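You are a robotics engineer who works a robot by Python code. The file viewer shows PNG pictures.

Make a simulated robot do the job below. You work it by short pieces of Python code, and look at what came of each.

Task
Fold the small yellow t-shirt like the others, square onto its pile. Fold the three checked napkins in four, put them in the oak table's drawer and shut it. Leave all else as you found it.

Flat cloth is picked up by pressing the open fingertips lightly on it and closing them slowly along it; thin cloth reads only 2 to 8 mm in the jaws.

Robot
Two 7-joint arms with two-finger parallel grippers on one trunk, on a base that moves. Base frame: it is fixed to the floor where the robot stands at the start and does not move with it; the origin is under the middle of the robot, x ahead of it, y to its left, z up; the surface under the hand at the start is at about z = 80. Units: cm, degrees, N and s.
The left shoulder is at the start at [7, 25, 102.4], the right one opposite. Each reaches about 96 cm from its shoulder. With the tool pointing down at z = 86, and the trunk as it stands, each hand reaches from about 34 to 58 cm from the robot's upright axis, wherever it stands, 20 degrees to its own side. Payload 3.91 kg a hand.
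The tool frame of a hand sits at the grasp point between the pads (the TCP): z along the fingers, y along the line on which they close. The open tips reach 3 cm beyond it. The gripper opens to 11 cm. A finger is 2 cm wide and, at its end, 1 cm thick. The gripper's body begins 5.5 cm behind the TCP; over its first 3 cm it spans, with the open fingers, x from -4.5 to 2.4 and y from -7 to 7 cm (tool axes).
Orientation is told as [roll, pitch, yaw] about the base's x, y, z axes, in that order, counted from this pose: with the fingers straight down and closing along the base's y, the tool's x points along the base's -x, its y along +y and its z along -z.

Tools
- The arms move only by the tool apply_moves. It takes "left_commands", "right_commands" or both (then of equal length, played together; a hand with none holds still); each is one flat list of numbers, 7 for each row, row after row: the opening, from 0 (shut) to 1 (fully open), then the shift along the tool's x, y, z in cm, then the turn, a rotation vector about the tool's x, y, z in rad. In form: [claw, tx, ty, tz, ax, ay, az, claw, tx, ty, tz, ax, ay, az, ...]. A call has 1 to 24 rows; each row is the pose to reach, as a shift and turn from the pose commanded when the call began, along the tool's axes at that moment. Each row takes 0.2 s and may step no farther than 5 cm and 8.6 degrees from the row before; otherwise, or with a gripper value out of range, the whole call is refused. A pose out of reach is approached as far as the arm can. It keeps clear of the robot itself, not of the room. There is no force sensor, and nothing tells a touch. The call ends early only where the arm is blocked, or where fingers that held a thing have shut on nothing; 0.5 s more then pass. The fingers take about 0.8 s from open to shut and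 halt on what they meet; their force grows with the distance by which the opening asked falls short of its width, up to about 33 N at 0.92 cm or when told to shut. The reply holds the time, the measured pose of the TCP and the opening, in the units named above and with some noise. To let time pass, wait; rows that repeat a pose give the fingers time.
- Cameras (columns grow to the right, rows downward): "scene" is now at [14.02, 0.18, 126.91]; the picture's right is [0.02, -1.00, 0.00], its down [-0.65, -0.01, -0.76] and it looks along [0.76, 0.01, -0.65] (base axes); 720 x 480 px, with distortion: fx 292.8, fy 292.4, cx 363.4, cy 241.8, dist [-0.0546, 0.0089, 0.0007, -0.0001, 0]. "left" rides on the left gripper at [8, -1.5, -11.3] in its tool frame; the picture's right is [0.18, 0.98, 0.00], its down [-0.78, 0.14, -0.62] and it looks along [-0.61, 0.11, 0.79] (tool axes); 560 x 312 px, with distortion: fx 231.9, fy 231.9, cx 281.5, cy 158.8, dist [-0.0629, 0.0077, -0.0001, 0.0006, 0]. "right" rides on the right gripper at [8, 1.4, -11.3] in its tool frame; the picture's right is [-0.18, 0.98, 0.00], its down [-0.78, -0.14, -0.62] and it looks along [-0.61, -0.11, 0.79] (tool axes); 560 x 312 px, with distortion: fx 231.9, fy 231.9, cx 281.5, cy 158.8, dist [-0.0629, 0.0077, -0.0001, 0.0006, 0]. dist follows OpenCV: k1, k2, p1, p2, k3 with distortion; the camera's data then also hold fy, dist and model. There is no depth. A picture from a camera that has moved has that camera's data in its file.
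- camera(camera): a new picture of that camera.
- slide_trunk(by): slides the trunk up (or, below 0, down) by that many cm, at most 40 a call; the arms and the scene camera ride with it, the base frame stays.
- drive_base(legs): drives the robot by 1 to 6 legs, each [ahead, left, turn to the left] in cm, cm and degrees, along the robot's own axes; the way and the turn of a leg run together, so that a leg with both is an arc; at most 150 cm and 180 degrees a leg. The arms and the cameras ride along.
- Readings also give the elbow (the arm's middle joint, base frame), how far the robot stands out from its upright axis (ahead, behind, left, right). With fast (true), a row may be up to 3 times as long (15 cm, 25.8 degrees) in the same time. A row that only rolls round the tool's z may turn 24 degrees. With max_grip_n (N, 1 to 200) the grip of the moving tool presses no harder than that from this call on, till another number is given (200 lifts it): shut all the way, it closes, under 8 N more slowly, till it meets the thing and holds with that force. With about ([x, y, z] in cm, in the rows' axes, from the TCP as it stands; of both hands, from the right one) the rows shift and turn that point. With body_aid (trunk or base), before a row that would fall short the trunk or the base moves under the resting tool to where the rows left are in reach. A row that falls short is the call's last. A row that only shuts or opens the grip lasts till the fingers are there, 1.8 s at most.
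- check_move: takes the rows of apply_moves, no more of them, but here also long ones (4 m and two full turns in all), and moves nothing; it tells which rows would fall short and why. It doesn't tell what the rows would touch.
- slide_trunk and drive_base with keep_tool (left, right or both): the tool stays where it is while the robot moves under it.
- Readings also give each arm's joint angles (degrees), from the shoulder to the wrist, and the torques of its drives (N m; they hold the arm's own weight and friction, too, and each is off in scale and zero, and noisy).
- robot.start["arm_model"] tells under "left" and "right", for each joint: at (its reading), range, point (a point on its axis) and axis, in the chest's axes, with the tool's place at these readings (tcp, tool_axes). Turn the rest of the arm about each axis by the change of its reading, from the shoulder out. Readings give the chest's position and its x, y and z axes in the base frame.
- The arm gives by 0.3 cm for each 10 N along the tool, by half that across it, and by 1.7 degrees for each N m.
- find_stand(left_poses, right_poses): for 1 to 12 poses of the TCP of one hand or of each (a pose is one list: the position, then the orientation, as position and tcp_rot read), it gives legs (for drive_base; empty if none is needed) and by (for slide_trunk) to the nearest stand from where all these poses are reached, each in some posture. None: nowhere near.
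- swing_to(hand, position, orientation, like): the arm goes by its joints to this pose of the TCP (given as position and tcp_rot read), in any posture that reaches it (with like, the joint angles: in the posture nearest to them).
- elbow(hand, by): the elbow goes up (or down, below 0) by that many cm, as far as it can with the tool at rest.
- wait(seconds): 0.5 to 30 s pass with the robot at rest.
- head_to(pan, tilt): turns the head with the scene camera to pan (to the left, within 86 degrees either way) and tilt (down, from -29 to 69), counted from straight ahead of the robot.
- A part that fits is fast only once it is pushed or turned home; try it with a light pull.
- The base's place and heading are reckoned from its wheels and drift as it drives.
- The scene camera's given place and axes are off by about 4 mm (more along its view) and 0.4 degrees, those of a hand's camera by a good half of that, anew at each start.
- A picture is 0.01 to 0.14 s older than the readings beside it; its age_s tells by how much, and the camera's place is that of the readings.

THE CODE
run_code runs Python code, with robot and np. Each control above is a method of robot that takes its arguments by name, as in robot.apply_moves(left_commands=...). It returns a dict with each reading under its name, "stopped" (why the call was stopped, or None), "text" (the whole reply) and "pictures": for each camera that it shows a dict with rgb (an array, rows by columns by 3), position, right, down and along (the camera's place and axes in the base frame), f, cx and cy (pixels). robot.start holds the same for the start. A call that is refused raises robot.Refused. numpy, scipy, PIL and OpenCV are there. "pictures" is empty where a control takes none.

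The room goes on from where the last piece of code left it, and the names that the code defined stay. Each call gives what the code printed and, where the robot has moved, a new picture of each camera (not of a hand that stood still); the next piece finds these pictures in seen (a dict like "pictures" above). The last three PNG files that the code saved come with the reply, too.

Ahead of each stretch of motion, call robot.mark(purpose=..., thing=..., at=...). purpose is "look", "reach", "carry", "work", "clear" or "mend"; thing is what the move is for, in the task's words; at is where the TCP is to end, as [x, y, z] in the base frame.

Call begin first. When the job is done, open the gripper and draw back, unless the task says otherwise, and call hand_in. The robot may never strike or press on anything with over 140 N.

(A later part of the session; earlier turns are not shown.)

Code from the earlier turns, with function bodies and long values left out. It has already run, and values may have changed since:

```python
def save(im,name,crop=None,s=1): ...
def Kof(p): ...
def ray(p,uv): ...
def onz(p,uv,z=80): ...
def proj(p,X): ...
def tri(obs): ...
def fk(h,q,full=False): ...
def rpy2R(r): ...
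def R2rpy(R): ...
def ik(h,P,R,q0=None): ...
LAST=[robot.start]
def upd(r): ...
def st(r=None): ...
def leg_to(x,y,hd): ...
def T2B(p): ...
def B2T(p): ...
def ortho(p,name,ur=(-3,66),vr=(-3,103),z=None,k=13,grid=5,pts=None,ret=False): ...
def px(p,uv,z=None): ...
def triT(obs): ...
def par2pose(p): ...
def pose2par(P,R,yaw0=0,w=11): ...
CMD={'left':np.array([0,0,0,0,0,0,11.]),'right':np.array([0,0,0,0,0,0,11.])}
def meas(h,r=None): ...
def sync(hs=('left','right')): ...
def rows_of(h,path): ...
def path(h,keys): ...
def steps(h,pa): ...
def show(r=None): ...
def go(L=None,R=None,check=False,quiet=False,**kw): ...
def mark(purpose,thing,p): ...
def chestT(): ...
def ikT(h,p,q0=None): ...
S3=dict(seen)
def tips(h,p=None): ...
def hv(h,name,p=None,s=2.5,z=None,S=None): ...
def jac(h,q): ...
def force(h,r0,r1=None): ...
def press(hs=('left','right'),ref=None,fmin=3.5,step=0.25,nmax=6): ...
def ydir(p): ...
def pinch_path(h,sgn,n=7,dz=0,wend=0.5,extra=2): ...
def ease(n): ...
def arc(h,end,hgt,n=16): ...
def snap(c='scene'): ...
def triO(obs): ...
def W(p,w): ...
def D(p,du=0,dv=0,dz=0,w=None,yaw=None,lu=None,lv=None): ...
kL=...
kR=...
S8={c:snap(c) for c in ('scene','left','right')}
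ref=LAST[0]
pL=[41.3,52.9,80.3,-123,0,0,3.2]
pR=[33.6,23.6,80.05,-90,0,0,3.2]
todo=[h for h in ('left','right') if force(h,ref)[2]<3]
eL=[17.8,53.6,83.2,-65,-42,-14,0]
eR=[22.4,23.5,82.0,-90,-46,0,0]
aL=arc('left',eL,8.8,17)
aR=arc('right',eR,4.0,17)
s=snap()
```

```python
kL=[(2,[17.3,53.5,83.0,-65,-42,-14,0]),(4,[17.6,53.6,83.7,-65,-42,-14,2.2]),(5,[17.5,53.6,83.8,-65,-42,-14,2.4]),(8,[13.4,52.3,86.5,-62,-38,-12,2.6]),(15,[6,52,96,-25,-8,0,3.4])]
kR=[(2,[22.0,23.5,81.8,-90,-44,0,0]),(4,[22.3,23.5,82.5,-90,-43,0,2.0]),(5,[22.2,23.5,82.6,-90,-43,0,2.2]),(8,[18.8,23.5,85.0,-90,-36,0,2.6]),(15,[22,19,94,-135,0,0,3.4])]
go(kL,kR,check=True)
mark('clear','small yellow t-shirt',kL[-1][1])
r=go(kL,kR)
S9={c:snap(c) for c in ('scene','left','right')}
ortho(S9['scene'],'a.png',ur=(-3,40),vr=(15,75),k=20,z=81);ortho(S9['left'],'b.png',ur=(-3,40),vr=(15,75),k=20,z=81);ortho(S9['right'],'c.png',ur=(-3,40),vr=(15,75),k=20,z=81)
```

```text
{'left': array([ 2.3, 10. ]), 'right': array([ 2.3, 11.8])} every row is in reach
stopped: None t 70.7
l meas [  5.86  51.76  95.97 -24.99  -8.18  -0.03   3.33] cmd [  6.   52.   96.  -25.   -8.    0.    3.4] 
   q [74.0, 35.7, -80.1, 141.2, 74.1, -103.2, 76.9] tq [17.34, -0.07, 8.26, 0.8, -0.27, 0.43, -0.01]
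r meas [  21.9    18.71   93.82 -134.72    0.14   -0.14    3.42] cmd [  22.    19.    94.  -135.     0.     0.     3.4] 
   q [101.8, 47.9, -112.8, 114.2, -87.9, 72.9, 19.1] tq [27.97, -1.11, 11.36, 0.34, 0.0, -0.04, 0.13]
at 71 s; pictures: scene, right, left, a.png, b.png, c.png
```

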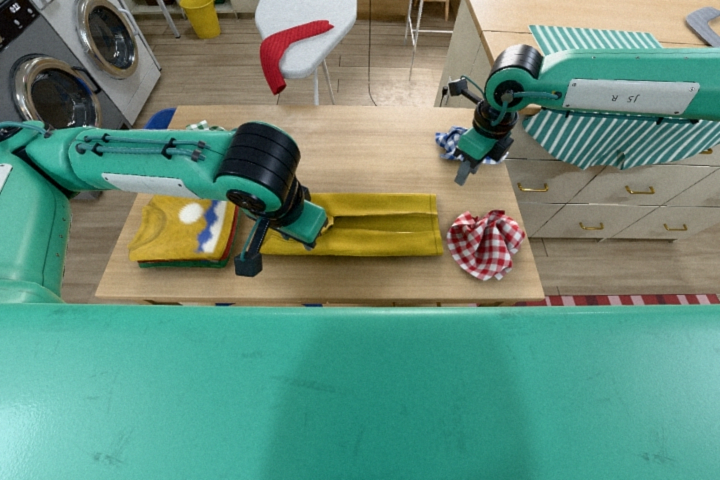

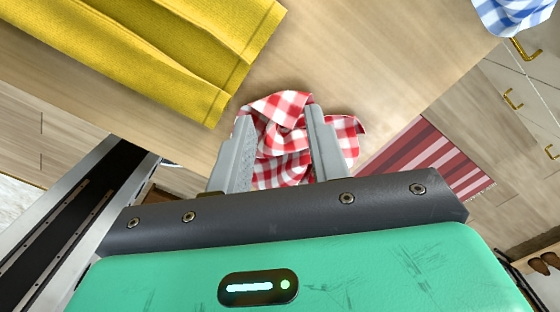

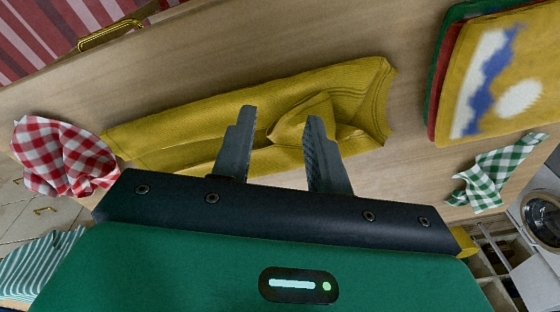

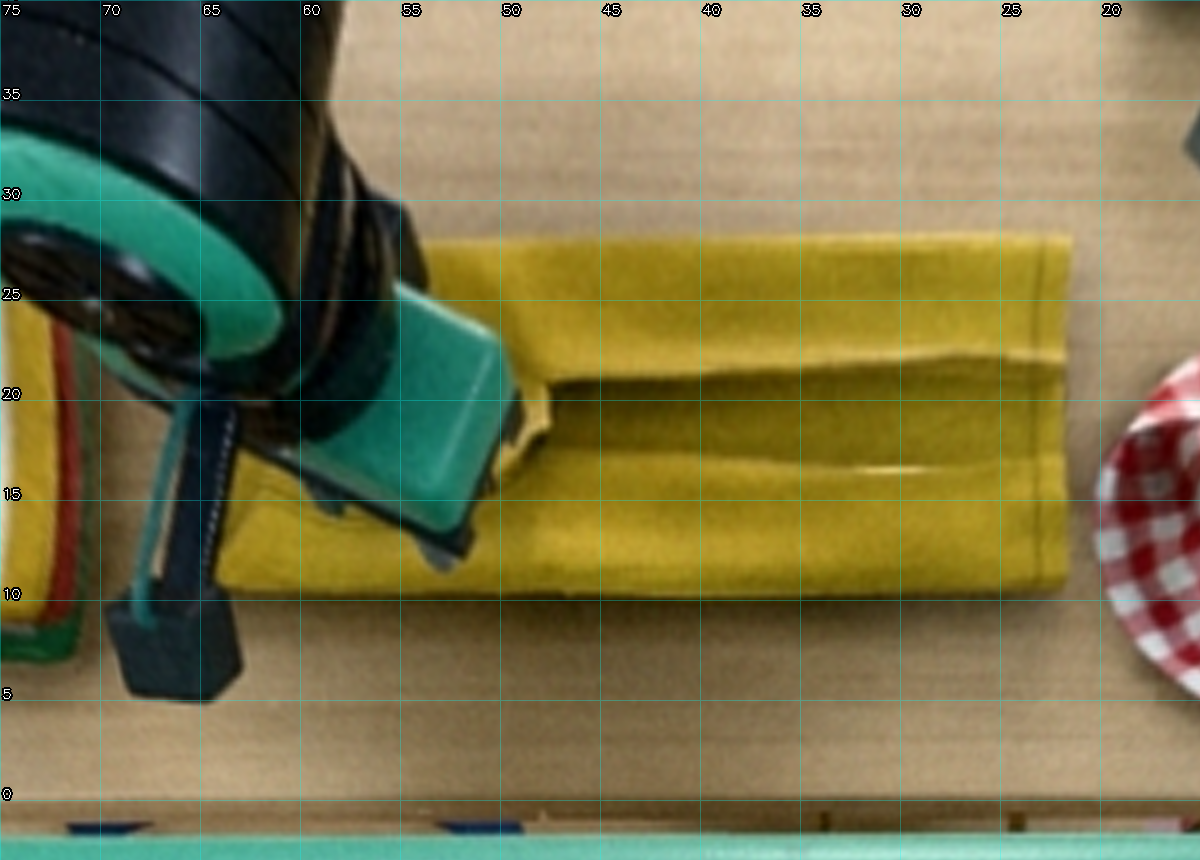

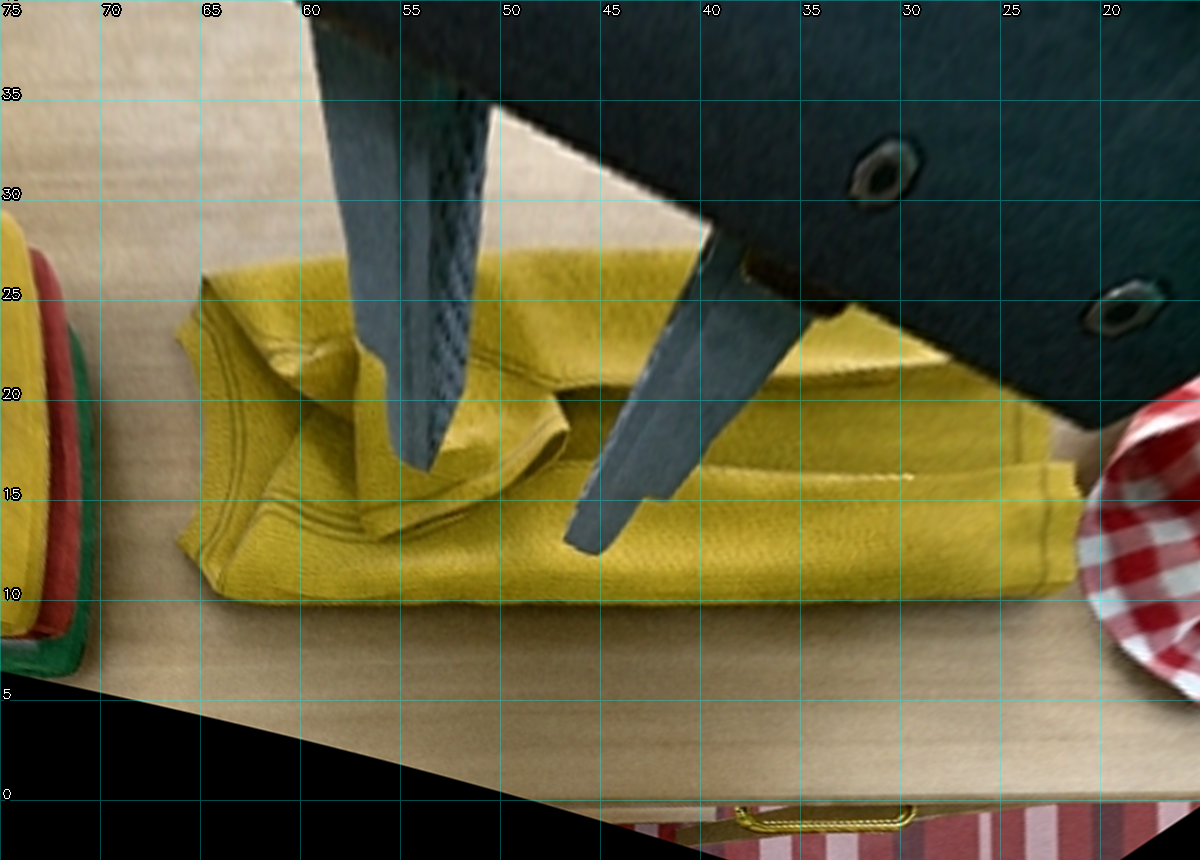

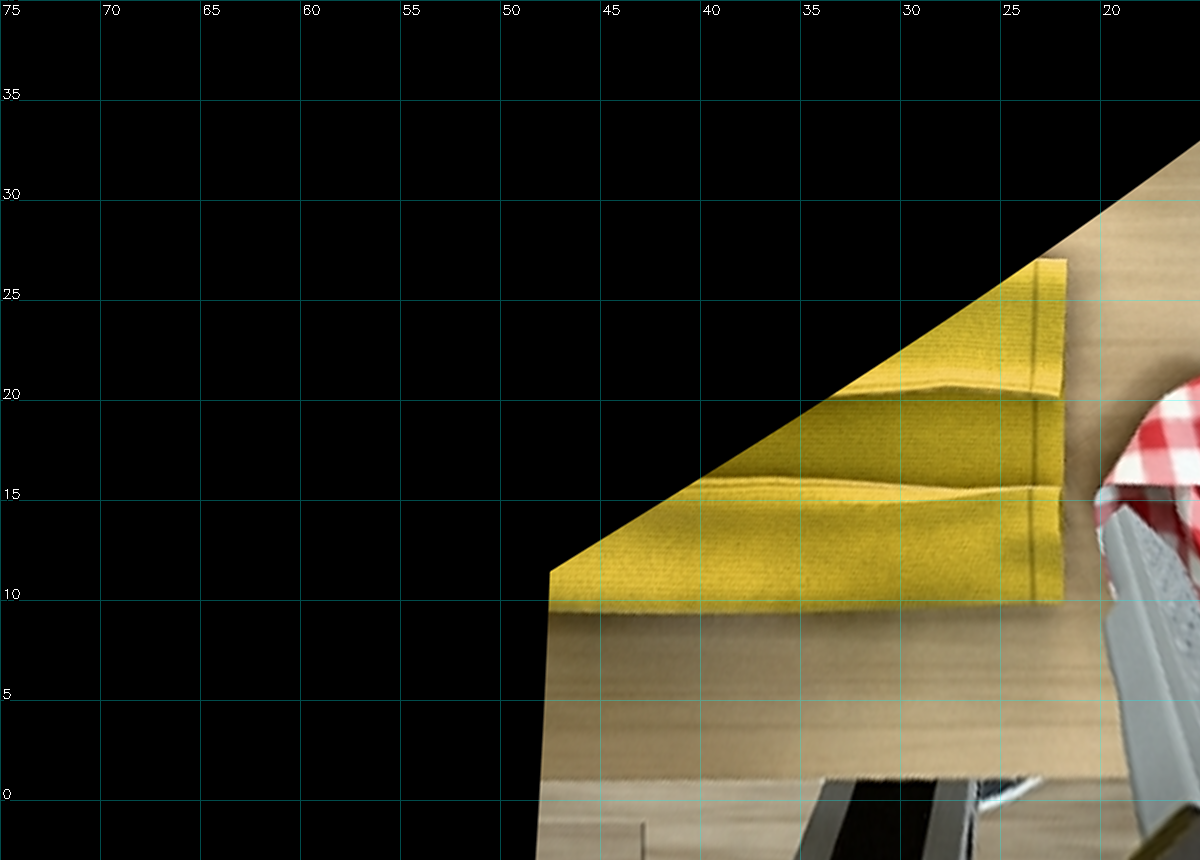

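```python
pL=[12.8,23.9,83.2,0,-10,0,3.0]; pR=[24.2,23.8,83.0,-180,10,0,3.0]
kL=[(7,[10.5,30,91,-4,-10,0,3.0]),(12,pL)]; kR=[(6,[24.5,22.5,88,-175,9,0,3]),(10,pR)]
go(kL,kR,check=True)
mark('reach','small yellow t-shirt',pL)
r=go(kL,kR)
S10={c:snap(c) for c in ('scene','left','right')}
hv('left','a.png',S=S10,z=80.5);hv('right','b.png',z=80.3,S=S10)
```

```text
{'left': array([4.4, 4.2]), 'right': array([1.7, 9.6])} every row is in reach
stopped: None t 73.4
l meas [12.64 23.64 83.1   0.19 -9.9  -0.13  3.01] cmd [ 12.8  23.9  83.2   0.  -10.    0.    3. ] 
   q [68.0, -4.7, -94.4, 95.0, 58.2, -92.5, 100.5] tq [21.5, -3.91, 9.63, 2.36, -0.5, 0.42, 0.2]
r meas [  24.1    23.5    82.82 -180.03   10.     -0.1     3.14] cmd [  24.2   23.8   83.  -180.    10.     0.     3. ] 
   q [91.2, 34.2, -116.4, 97.2, -82.4, 68.0, 59.3] tq [33.33, 0.34, 10.7, 1.28, 0.06, -0.02, 0.15]
at 73 s; pictures: scene, right, left, a.png, b.png
```

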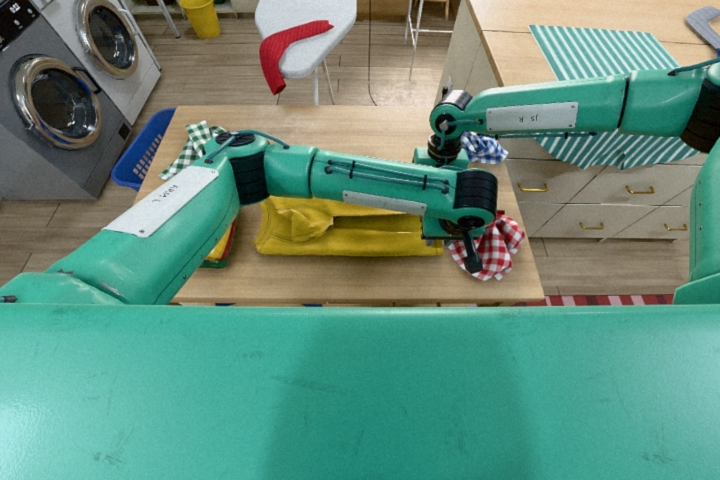

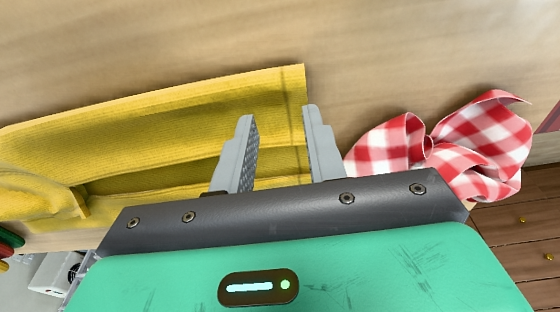

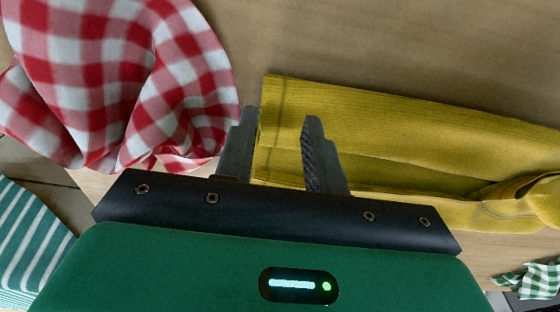

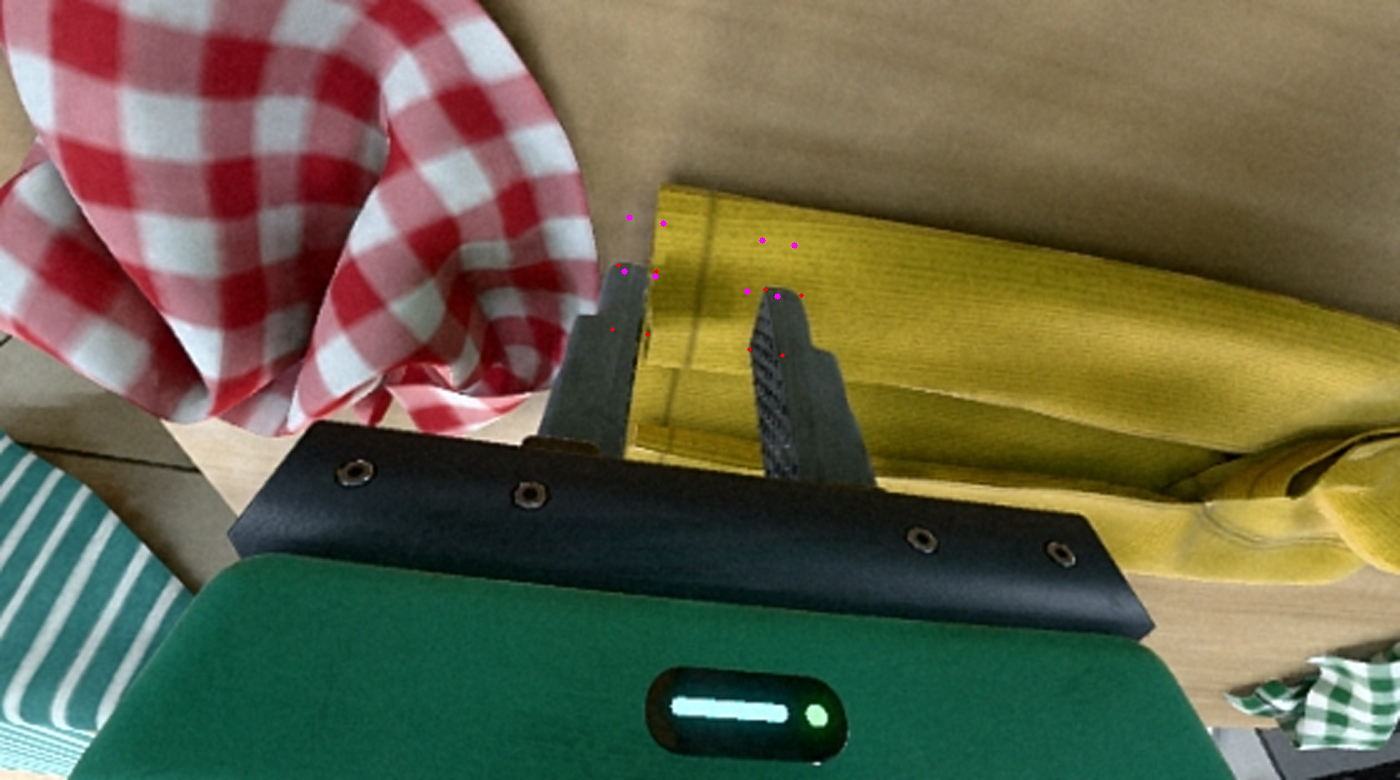

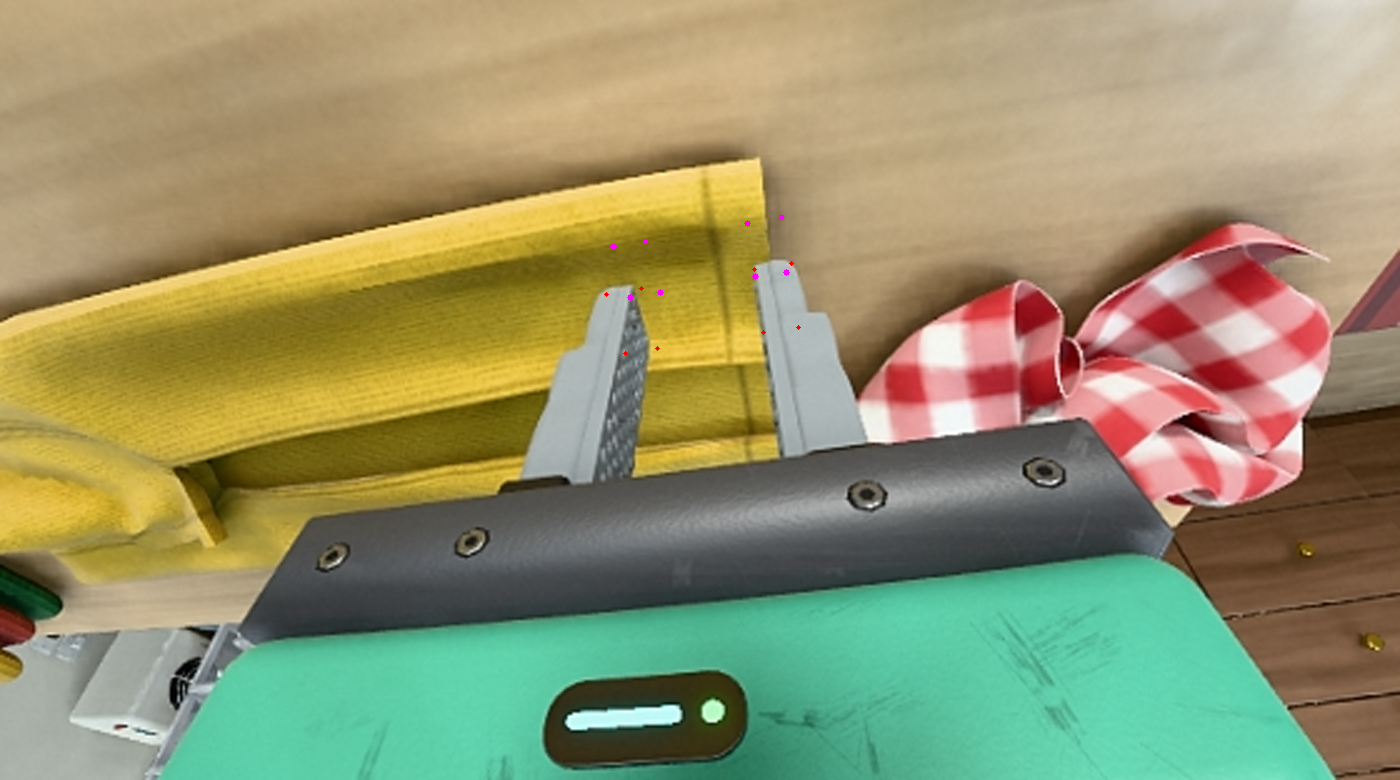

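```python
ref=LAST[0]
pL=[13.0,23.5,80.6,0,-9,-5,3.2]; pR=[24.3,23.1,80.3,-180,9,-5,3.2]
mark('reach','small yellow t-shirt',pL)
go([(4,pL)],[(4,pR)],quiet=True)
todo=[h for h in ('left','right') if force(h,ref)[2]<3]
print(force('left',ref),force('right',ref),meas('left')[2],meas('right')[2])
if todo: press(todo,ref=ref,step=0.2,nmax=4,fmin=3)
mark('work','small yellow t-shirt',CMD['left'])
r=go(pinch_path('left',1,6,dz=-0.1,wend=0.8),pinch_path('right',-1,6,dz=-0.1,wend=0.8))
```

```text
[ 1.36 -0.58  1.18] [-0.64 -0.2  10.57] 80.55903080267647 80.4369525047458
left cmd z 80.40 meas 80.45 [-0.46 -0.04  5.74]
stopped: None t 82.1
l meas [12.93 24.37 80.5  -0.25 -9.13 -4.62  0.61] cmd [13.  24.7 80.3  0.  -9.  -5.  -0. ] 
   q [67.3, -6.1, -97.0, 90.7, 59.1, -93.3, 98.6] tq [18.54, -3.75, 6.33, 1.75, 0.25, 0.02, -0.06]
r meas [  24.28   24.01   80.34 -180.21    8.99   -4.99    0.64] cmd [  24.3   24.3   80.2 -180.     9.    -5.    -0. ] 
   q [87.6, 35.4, -115.3, 95.9, -83.2, 63.0, 56.9] tq [27.76, -0.07, 8.28, 0.73, -0.09, -0.66, 0.3]
at 82 s; pictures: scene, right, left
```

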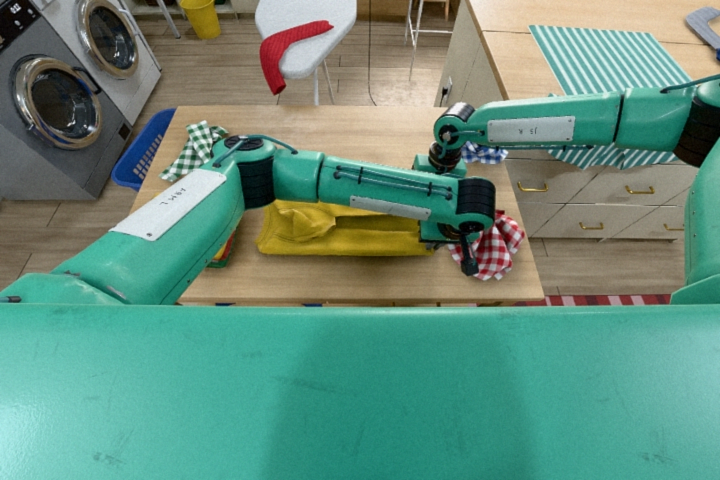

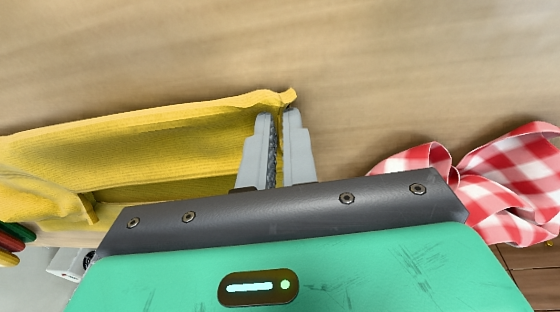

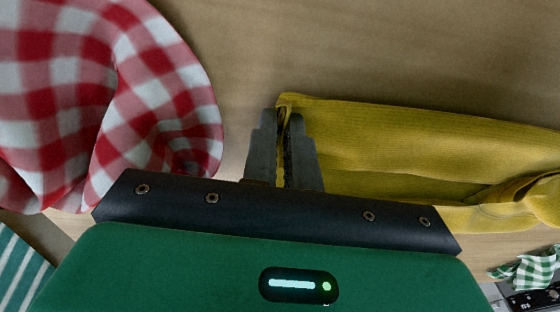

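```python
eL=[13.0,28,100,0,-9,3,0]; eR=[24.3,27.6,99.8,-180,9,3,0]
kL=[(5,[13,23.8,89,0,-9,-8,0]),(11,eL)]; kR=[(5,[24.3,23.4,88.8,-180,9,-8,0]),(11,eR)]
go(kL,kR,check=True)
mark('work','small yellow t-shirt',eL)
r=go(kL,kR)
S11={c:snap(c) for c in ('scene','left','right')}
ortho(S11['scene'],'a.png',ur=(-3,40),vr=(15,75),k=20,z=81);ortho(S11['left'],'b.png',ur=(-3,40),vr=(15,75),k=20,z=81)
```

```text
{'left': array([2.7, 2.6]), 'right': array([2.7, 2.6])} every row is in reach
stopped: None t 84.9
l meas [12.88 27.76 99.85  0.04 -9.21  2.97  0.35] cmd [ 13.  28. 100.   0.  -9.   3.   0.] 
   q [81.9, 1.1, -81.9, 107.0, 74.8, -100.4, 103.0] tq [23.33, -1.76, 10.36, 0.56, -0.29, 0.22, -0.07]
r meas [  24.19   27.35   99.67 -180.07    8.91    3.16    0.38] cmd [  24.3   27.6   99.8 -180.     9.     3.     0. ] 
   q [105.5, 31.9, -109.3, 101.2, -71.8, 82.5, 64.6] tq [31.51, -0.05, 11.48, -0.76, 0.08, 0.04, 0.22]
at 85 s; pictures: scene, right, left, a.png, b.png
```

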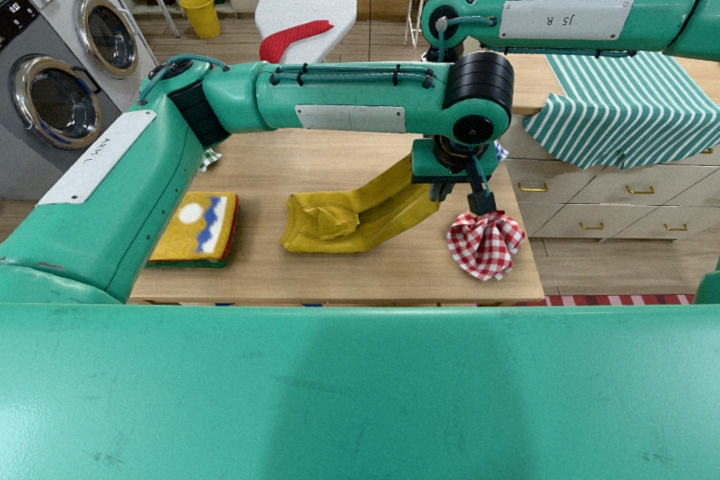

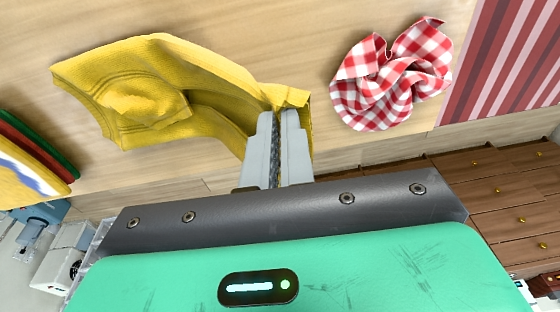

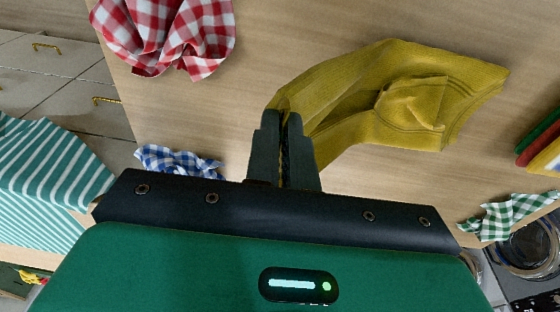

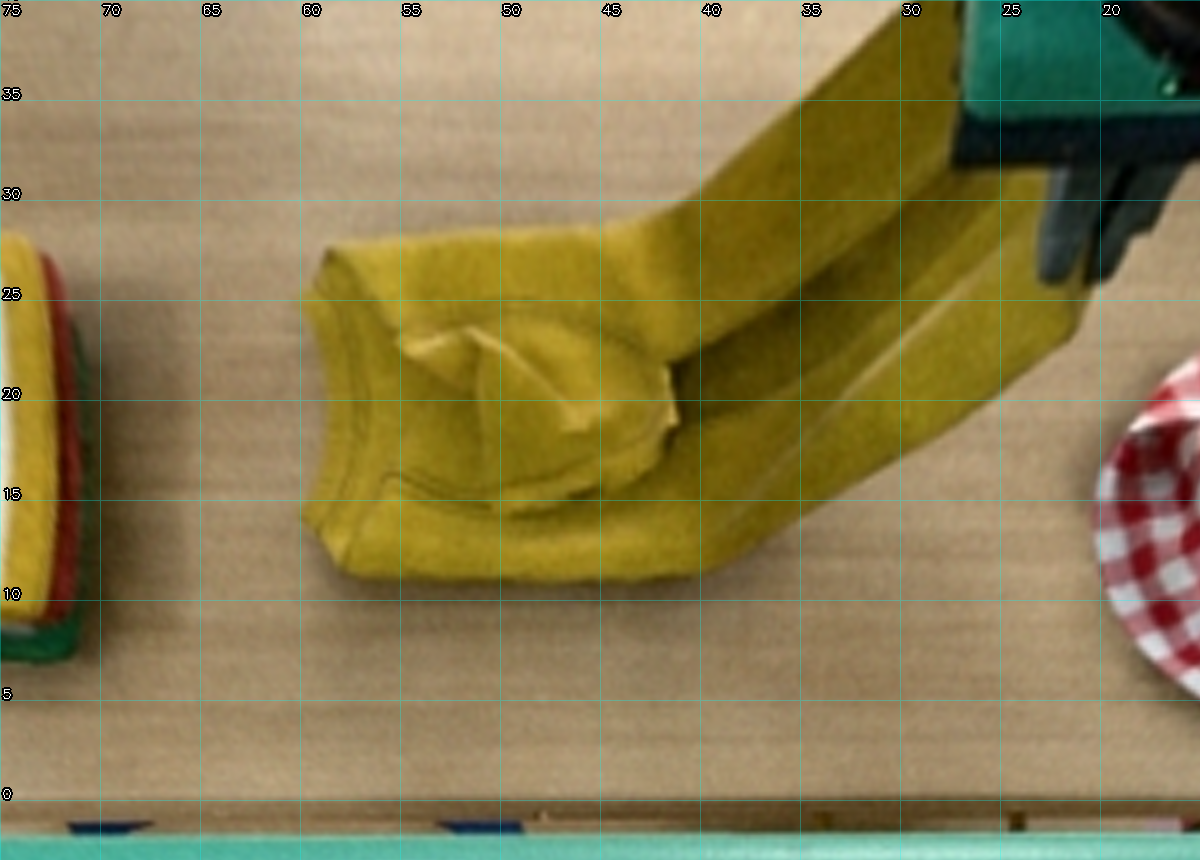

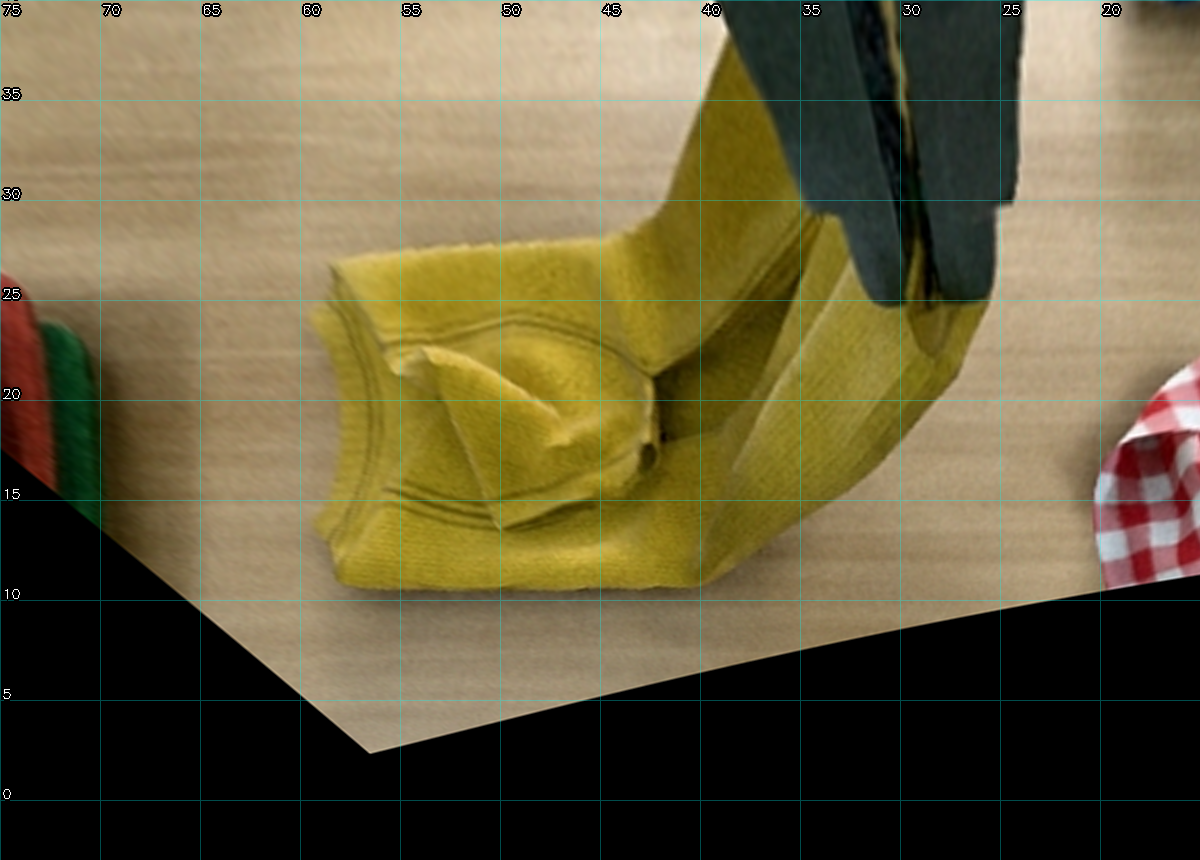

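```python
save(S11['left'],'a.png',(230,20,430,170),6); save(S11['right'],'b.png',(140,20,340,170),6); save(S11['scene'],'c.png',(340,130,480,260),8)
def two(v,z,lv,lu=9,du=0.6): return [13+du,v,z,0,-lu,lv,0],[24.3+du,v-0.4,z-0.2,-180,lu,lv,0]
ks=[(4,two(34,99,12,du=0.2)),(8,two(42,97,22,du=0.4)),(12,two(50,92.5,33)),(17,two(55.8,84.6,42))]
kL=[(n,a[0]) for n,a in ks]; kR=[(n,a[1]) for n,a in ks]
go(kL,kR,check=True)
```

```text
{'left': array([2.7, 2.9]), 'right': array([2.7, 2.9])} right hand would fall short: row 14, 15, 16, 17 (row 14: joint 2, 6 at its end (1 is at the shoulder); short by 1.9 cm and 2.0 degrees; no clear posture reaches the last pose from here; it does with the base 0.0 cm ahead and 10.0 to the left and the trunk moved by -15.0; with body_aid the robot looks for a place from which the rows are in reach)
at 85 s; pictures: scene, a.png, b.png, c.png
```

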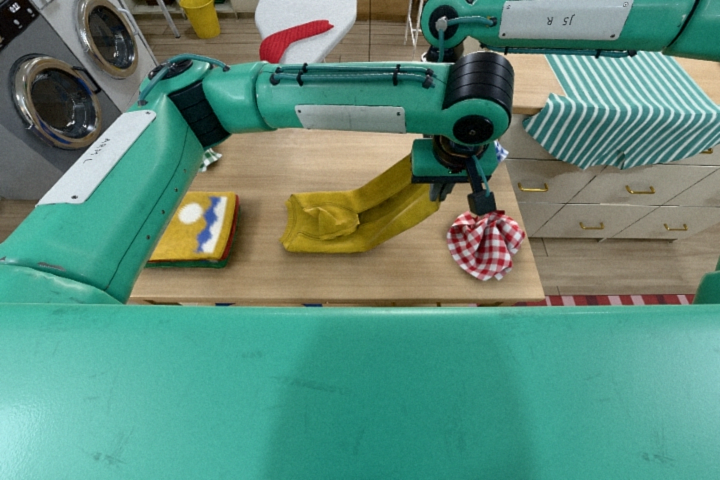

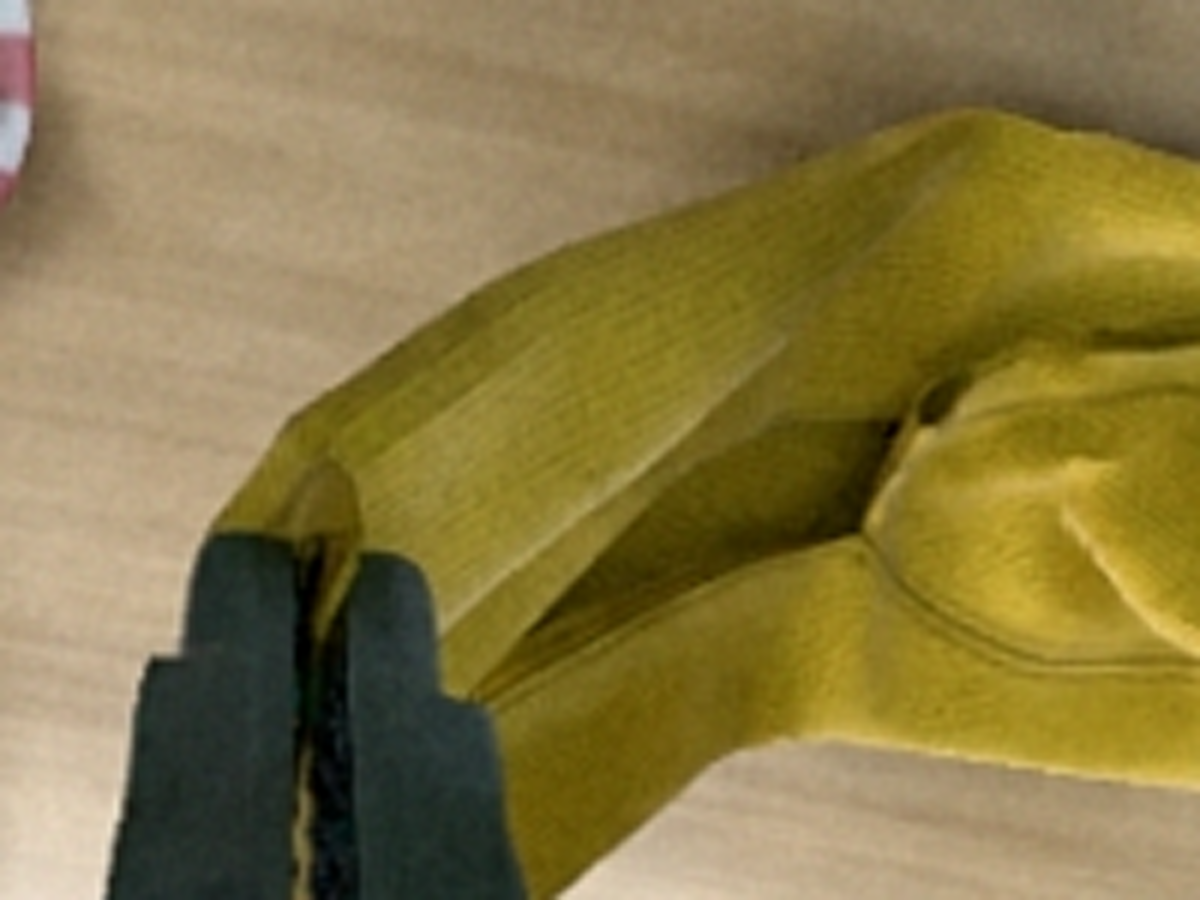

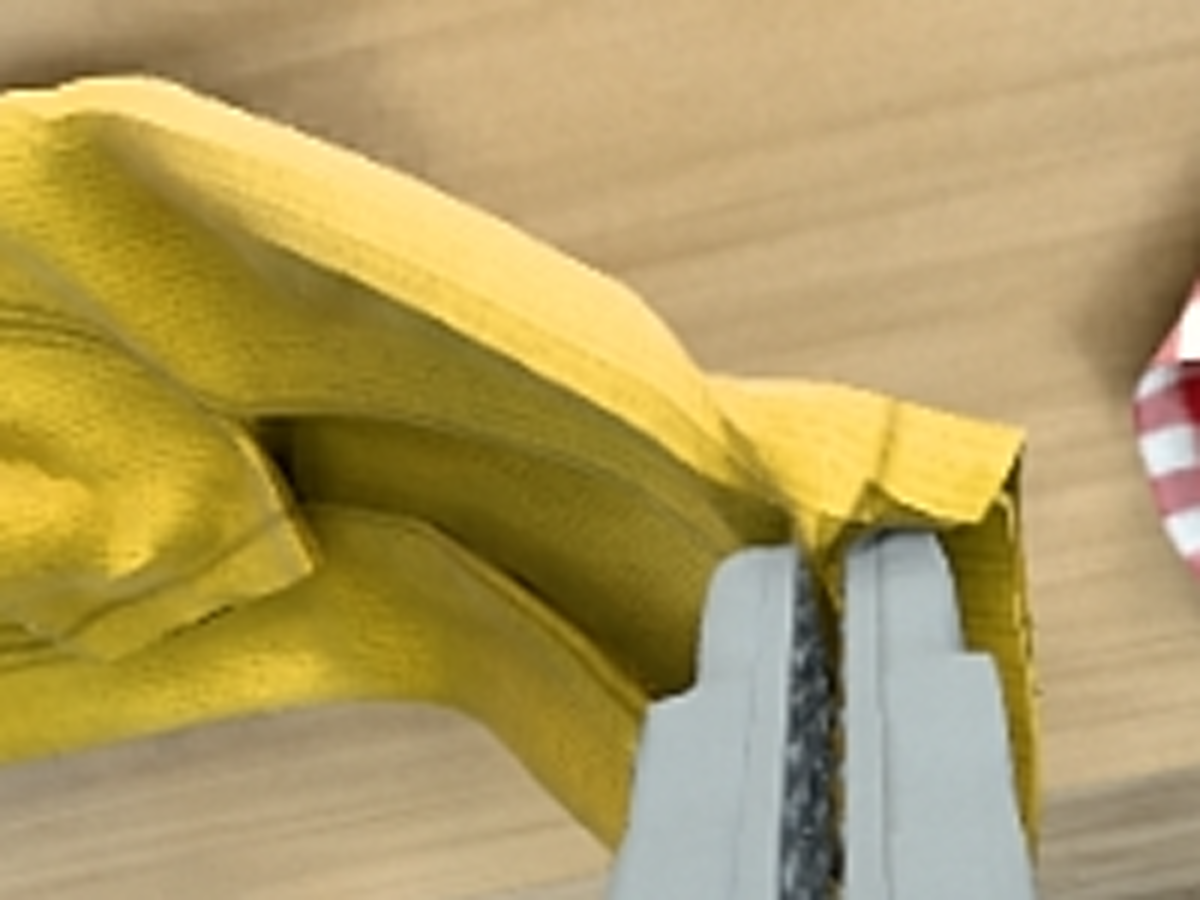

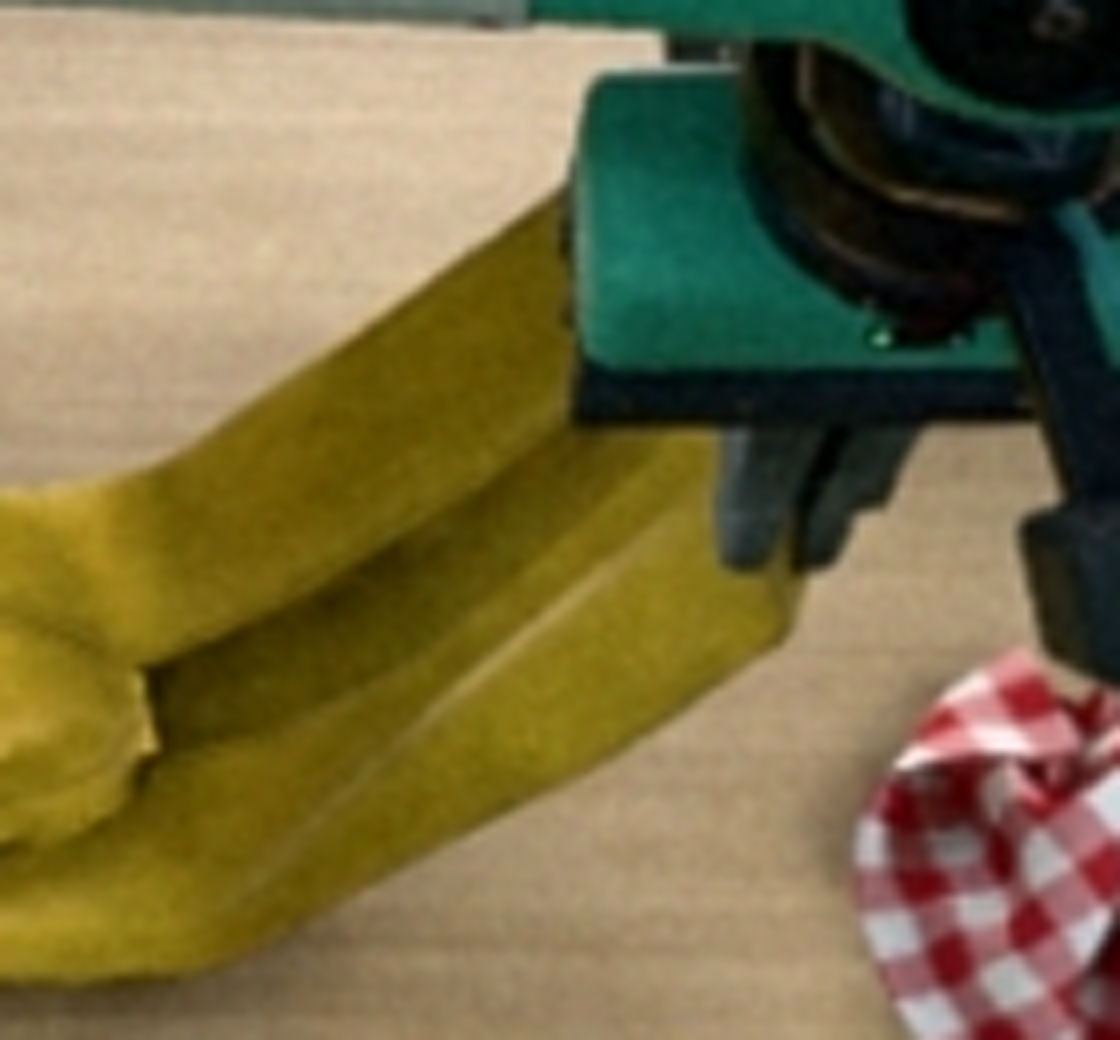

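```python
def ikS(h,p,du=0,dv=0,dz=0,q0=None):
    P,R=par2pose(np.array(p,float)-np.r_[du,dv,dz,0,0,0,0]); C=np.array(LAST[0]['chest axes']).T
    q,e=ik(h,C.T@(P-LAST[0]['chest position']),C.T@R,LAST[0][h+'_joint angles'] if q0 is None else q0); return np.round(q),round(float(e),1)
for dv,dz in ((0,0),(10,0),(15,0),(20,0),(15,-8),(20,-8)):
    print('stand',dv,dz)
    for lv in (25,33,42):
        a,b=two(55.8,84.6,lv); print('  ',lv,'L',*ikS('left',a,0,dv,dz),'R',*ikS('right',b,0,dv,dz))
    print('   now L',*ikS('left',CMD['left'],0,dv,dz))
    print('   pick',*ikS('right',[19,38,81,-180,0,-40,0],0,dv,dz),' place',*ikS('right',[14,72,89,0,0,-45,0],0,dv,dz))
```

```text
stand 0 0
   25 L [ 63.  59. -87. 129.  66. -57.  71.] 0.0 R [  75.  -21.  -93.   45. -103.  107.   67.] 0.0
   33 L [ 60.  63. -86. 128.  71. -48.  63.] 0.0 R [  73.  -21.  -92.   46. -108.  113.   68.] 2.3
   42 L [ 55.  66. -83. 125.  81. -38.  51.] 0.0 R [  77.  -21. -101.   48. -101.  113.   70.] 5.0
   now L [  82.    2.  -81.  107.   76. -101.  102.] 0.0
   pick [  75.   40. -107.  108.  -89.   31.   60.] 0.0  place [ 107.  -18. -131.   90.   36.   -2.  169.] 0.0
stand 10 0
   25 L [ 62.  43. -86. 126.  58. -64.  84.] 0.0 R [  91.   -8. -118.   67.  -76.   91.   72.] 0.0
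   33 L [ 59.  47. -85. 126.  60. -55.  79.] 0.0 R [  90.  -13. -120.   61.  -77.   97.   71.] 0.0
   42 L [ 55.  51. -84. 125.  64. -44.  72.] 0.0 R [  87.  -19. -123.   53.  -78.  104.   69.] 0.0
   now L [ 83. -12. -82.  91.  74. -99. 100.] 0.0
   pick [  75.   52. -107.  109.  -76.   33.   39.] 0.0  place [ 105.   -2. -130.  104.   32.   -6.  161.] 0.0
stand 15 0
   25 L [ 62.  35. -87. 123.  56. -67.  89.] 0.0 R [  92.   -2. -118.   75.  -78.   89.   73.] 0.0
   33 L [ 59.  39. -85. 124.  56. -58.  85.] 0.0 R [  91.   -6. -121.   70.  -78.   95.   73.] 0.0
   42 L [ 55.  43. -83. 124.  58. -47.  79.] 0.0 R [  90.  -12. -124.   64.  -78.  102.   72.] 0.0
   now L [ 84. -19. -83.  81.  73. -98.  98.] 0.0
   pick [  74.   58. -106.  108.  -70.   36.   29.] 0.0  place [ 105.    5. -131.  109.   30.   -6.  159.] 0.0
stand 20 0
   25 L [ 63.  27. -88. 120.  54. -69.  93.] 0.0 R [  93.    5. -119.   81.  -80.   87.   73.] 0.0
   33 L [ 59.  31. -85. 121.  53. -61.  89.] 0.0 R [  93.    0. -122.   77.  -80.   93.   73.] 0.0
   42 L [ 54.  35. -83. 121.  53. -50.  85.] 0.0 R [  92.   -5. -125.   72.  -80.  100.   73.] 0.0
   now L [ 92. -21. -90.  77.  82. -86.  98.] 3.1
   pick [  74.   63. -106.  106.  -63.   39.   20.] 0.0  place [ 105.   12. -133.  114.   26.   -5.  157.] 0.0
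stand 15 -8
   25 L [ 67.  34. -79. 127.  64. -75.  90.] 0.0 R [  99.    0. -115.   79.  -73.   93.   73.] 0.0
   33 L [ 63.  39. -77. 129.  64. -67.  87.] 0.0 R [  99.   -4. -117.   74.  -73.   99.   73.] 0.0
   42 L [ 59.  43. -75. 129.  65. -56.  82.] 0.0 R [  98.   -9. -120.   69.  -74.  106.   72.] 0.0
   now L [  91.  -21.  -76.   79.   78. -103.   97.] 0.0
   pick [  83.   62. -105.  114.  -68.   42.   35.] 0.0  place [ 118.    4. -131.  113.   32.   -1.  167.] 0.0
stand 20 -8
   25 L [ 68.  26. -80. 123.  62. -77.  94.] 0.0 R [ 101.    7. -116.   85.  -75.   92.   72.] 0.0
   33 L [ 64.  30. -78. 125.  61. -69.  91.] 0.0 R [ 100.    2. -119.   81.  -75.   98.   73.] 0.0
   42 L [ 59.  35. -76. 126.  60. -59.  87.] 0.0 R [  99.   -3. -121.   77.  -75.  104.   73.] 0.0
   now L [105. -21. -90.  76.  96. -84.  97.] 3.1
   pick [  84.   67. -106.  112.  -62.   45.   26.] 0.0  place [ 119.   11. -133.  118.   29.   -0.  165.] 0.0
at 85 s; pictures: none, as the robot has not moved
```

```python
mark('work','small yellow t-shirt',kL[-1][1])
r=upd(robot.drive_base(legs=[[0,13,0]],keep_tool='both')); show(); print(chestT(),r['chest axes'],B2T(r['robot x, y, heading']))
go(kL,kR,check=True)
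```

```text
stopped: None t 88.3
l meas [12.93 27.53 99.88 -0.06 -9.2   2.98  0.35] cmd [ 13.  28. 100.   0.  -9.   3.   0.] 
   q [83.0, -16.8, -83.2, 85.3, 72.8, -98.0, 99.7] tq [21.82, -2.4, 10.95, 0.56, -0.25, 0.41, 0.19]
r meas [  24.26   27.03   99.64 -180.08    9.01    3.06    0.38] cmd [  24.3   27.6   99.8 -180.     9.     3.     0. ] 
   q [107.3, 47.6, -112.3, 104.1, -75.0, 85.2, 52.6] tq [29.71, -3.8, 11.34, -0.13, 0.03, 0.07, 0.27]
[-29.86  53.49 120.65] [[0.9207, -0.3902, -0.004], [0.3901, 0.9206, -0.0173], [0.0104, 0.0144, 0.9998]] [-30.32  51.44 -23.  ]
{'left': array([2.7, 2.9]), 'right': array([2.7, 2.9])} every row is in reach
at 88 s; pictures: scene, right
```

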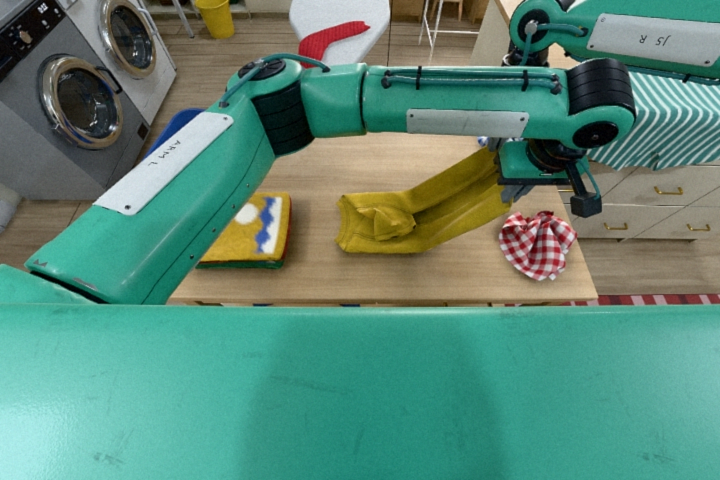

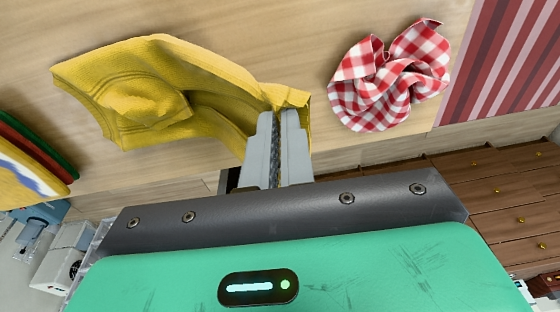

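```python
print('FR now',px(seen['scene'],(597.5,298)),'before',px(S3['scene'],(545,297)))
sync()
ks=[(4,two(34,98.5,12,du=0.2)),(8,two(41.5,96,22,du=0.4)),(12,two(48.5,92,33)),(16,two(53,87,40))]
kL=[(n,a[0]) for n,a in ks]; kR=[(n,a[1]) for n,a in ks]
mark('work','small yellow t-shirt',kL[-1][1])
r=go(kL,kR)
S12={c:snap(c) for c in ('scene','left','right')}
ortho(S12['scene'],'a.png',ur=(-3,40),vr=(15,75),k=20,z=81)
```

```text
FR now [ 0.3  -0.13 80.3 ] before [ 0.6  -0.37 80.3 ]
stopped: None t 92.5
l meas [13.56 53.09 87.13  0.3  -9.34 39.84  0.35] cmd [13.6 53.  87.   0.  -9.  40.   0. ] 
   q [54.4, 41.1, -79.7, 125.7, 56.7, -54.2, 82.3] tq [17.53, 0.27, 8.72, 3.79, -0.22, 1.12, 0.14]
r meas [  24.86   52.68   86.82 -180.1     8.76   39.81    0.35] cmd [  24.9   52.6   86.8 -180.     9.    40.     0. ] 
   q [92.6, -8.4, -122.0, 69.0, -77.6, 100.6, 73.4] tq [34.9, 2.36, 8.91, -0.45, -0.15, 0.92, 0.22]
at 93 s; pictures: scene, right, left, a.png
```

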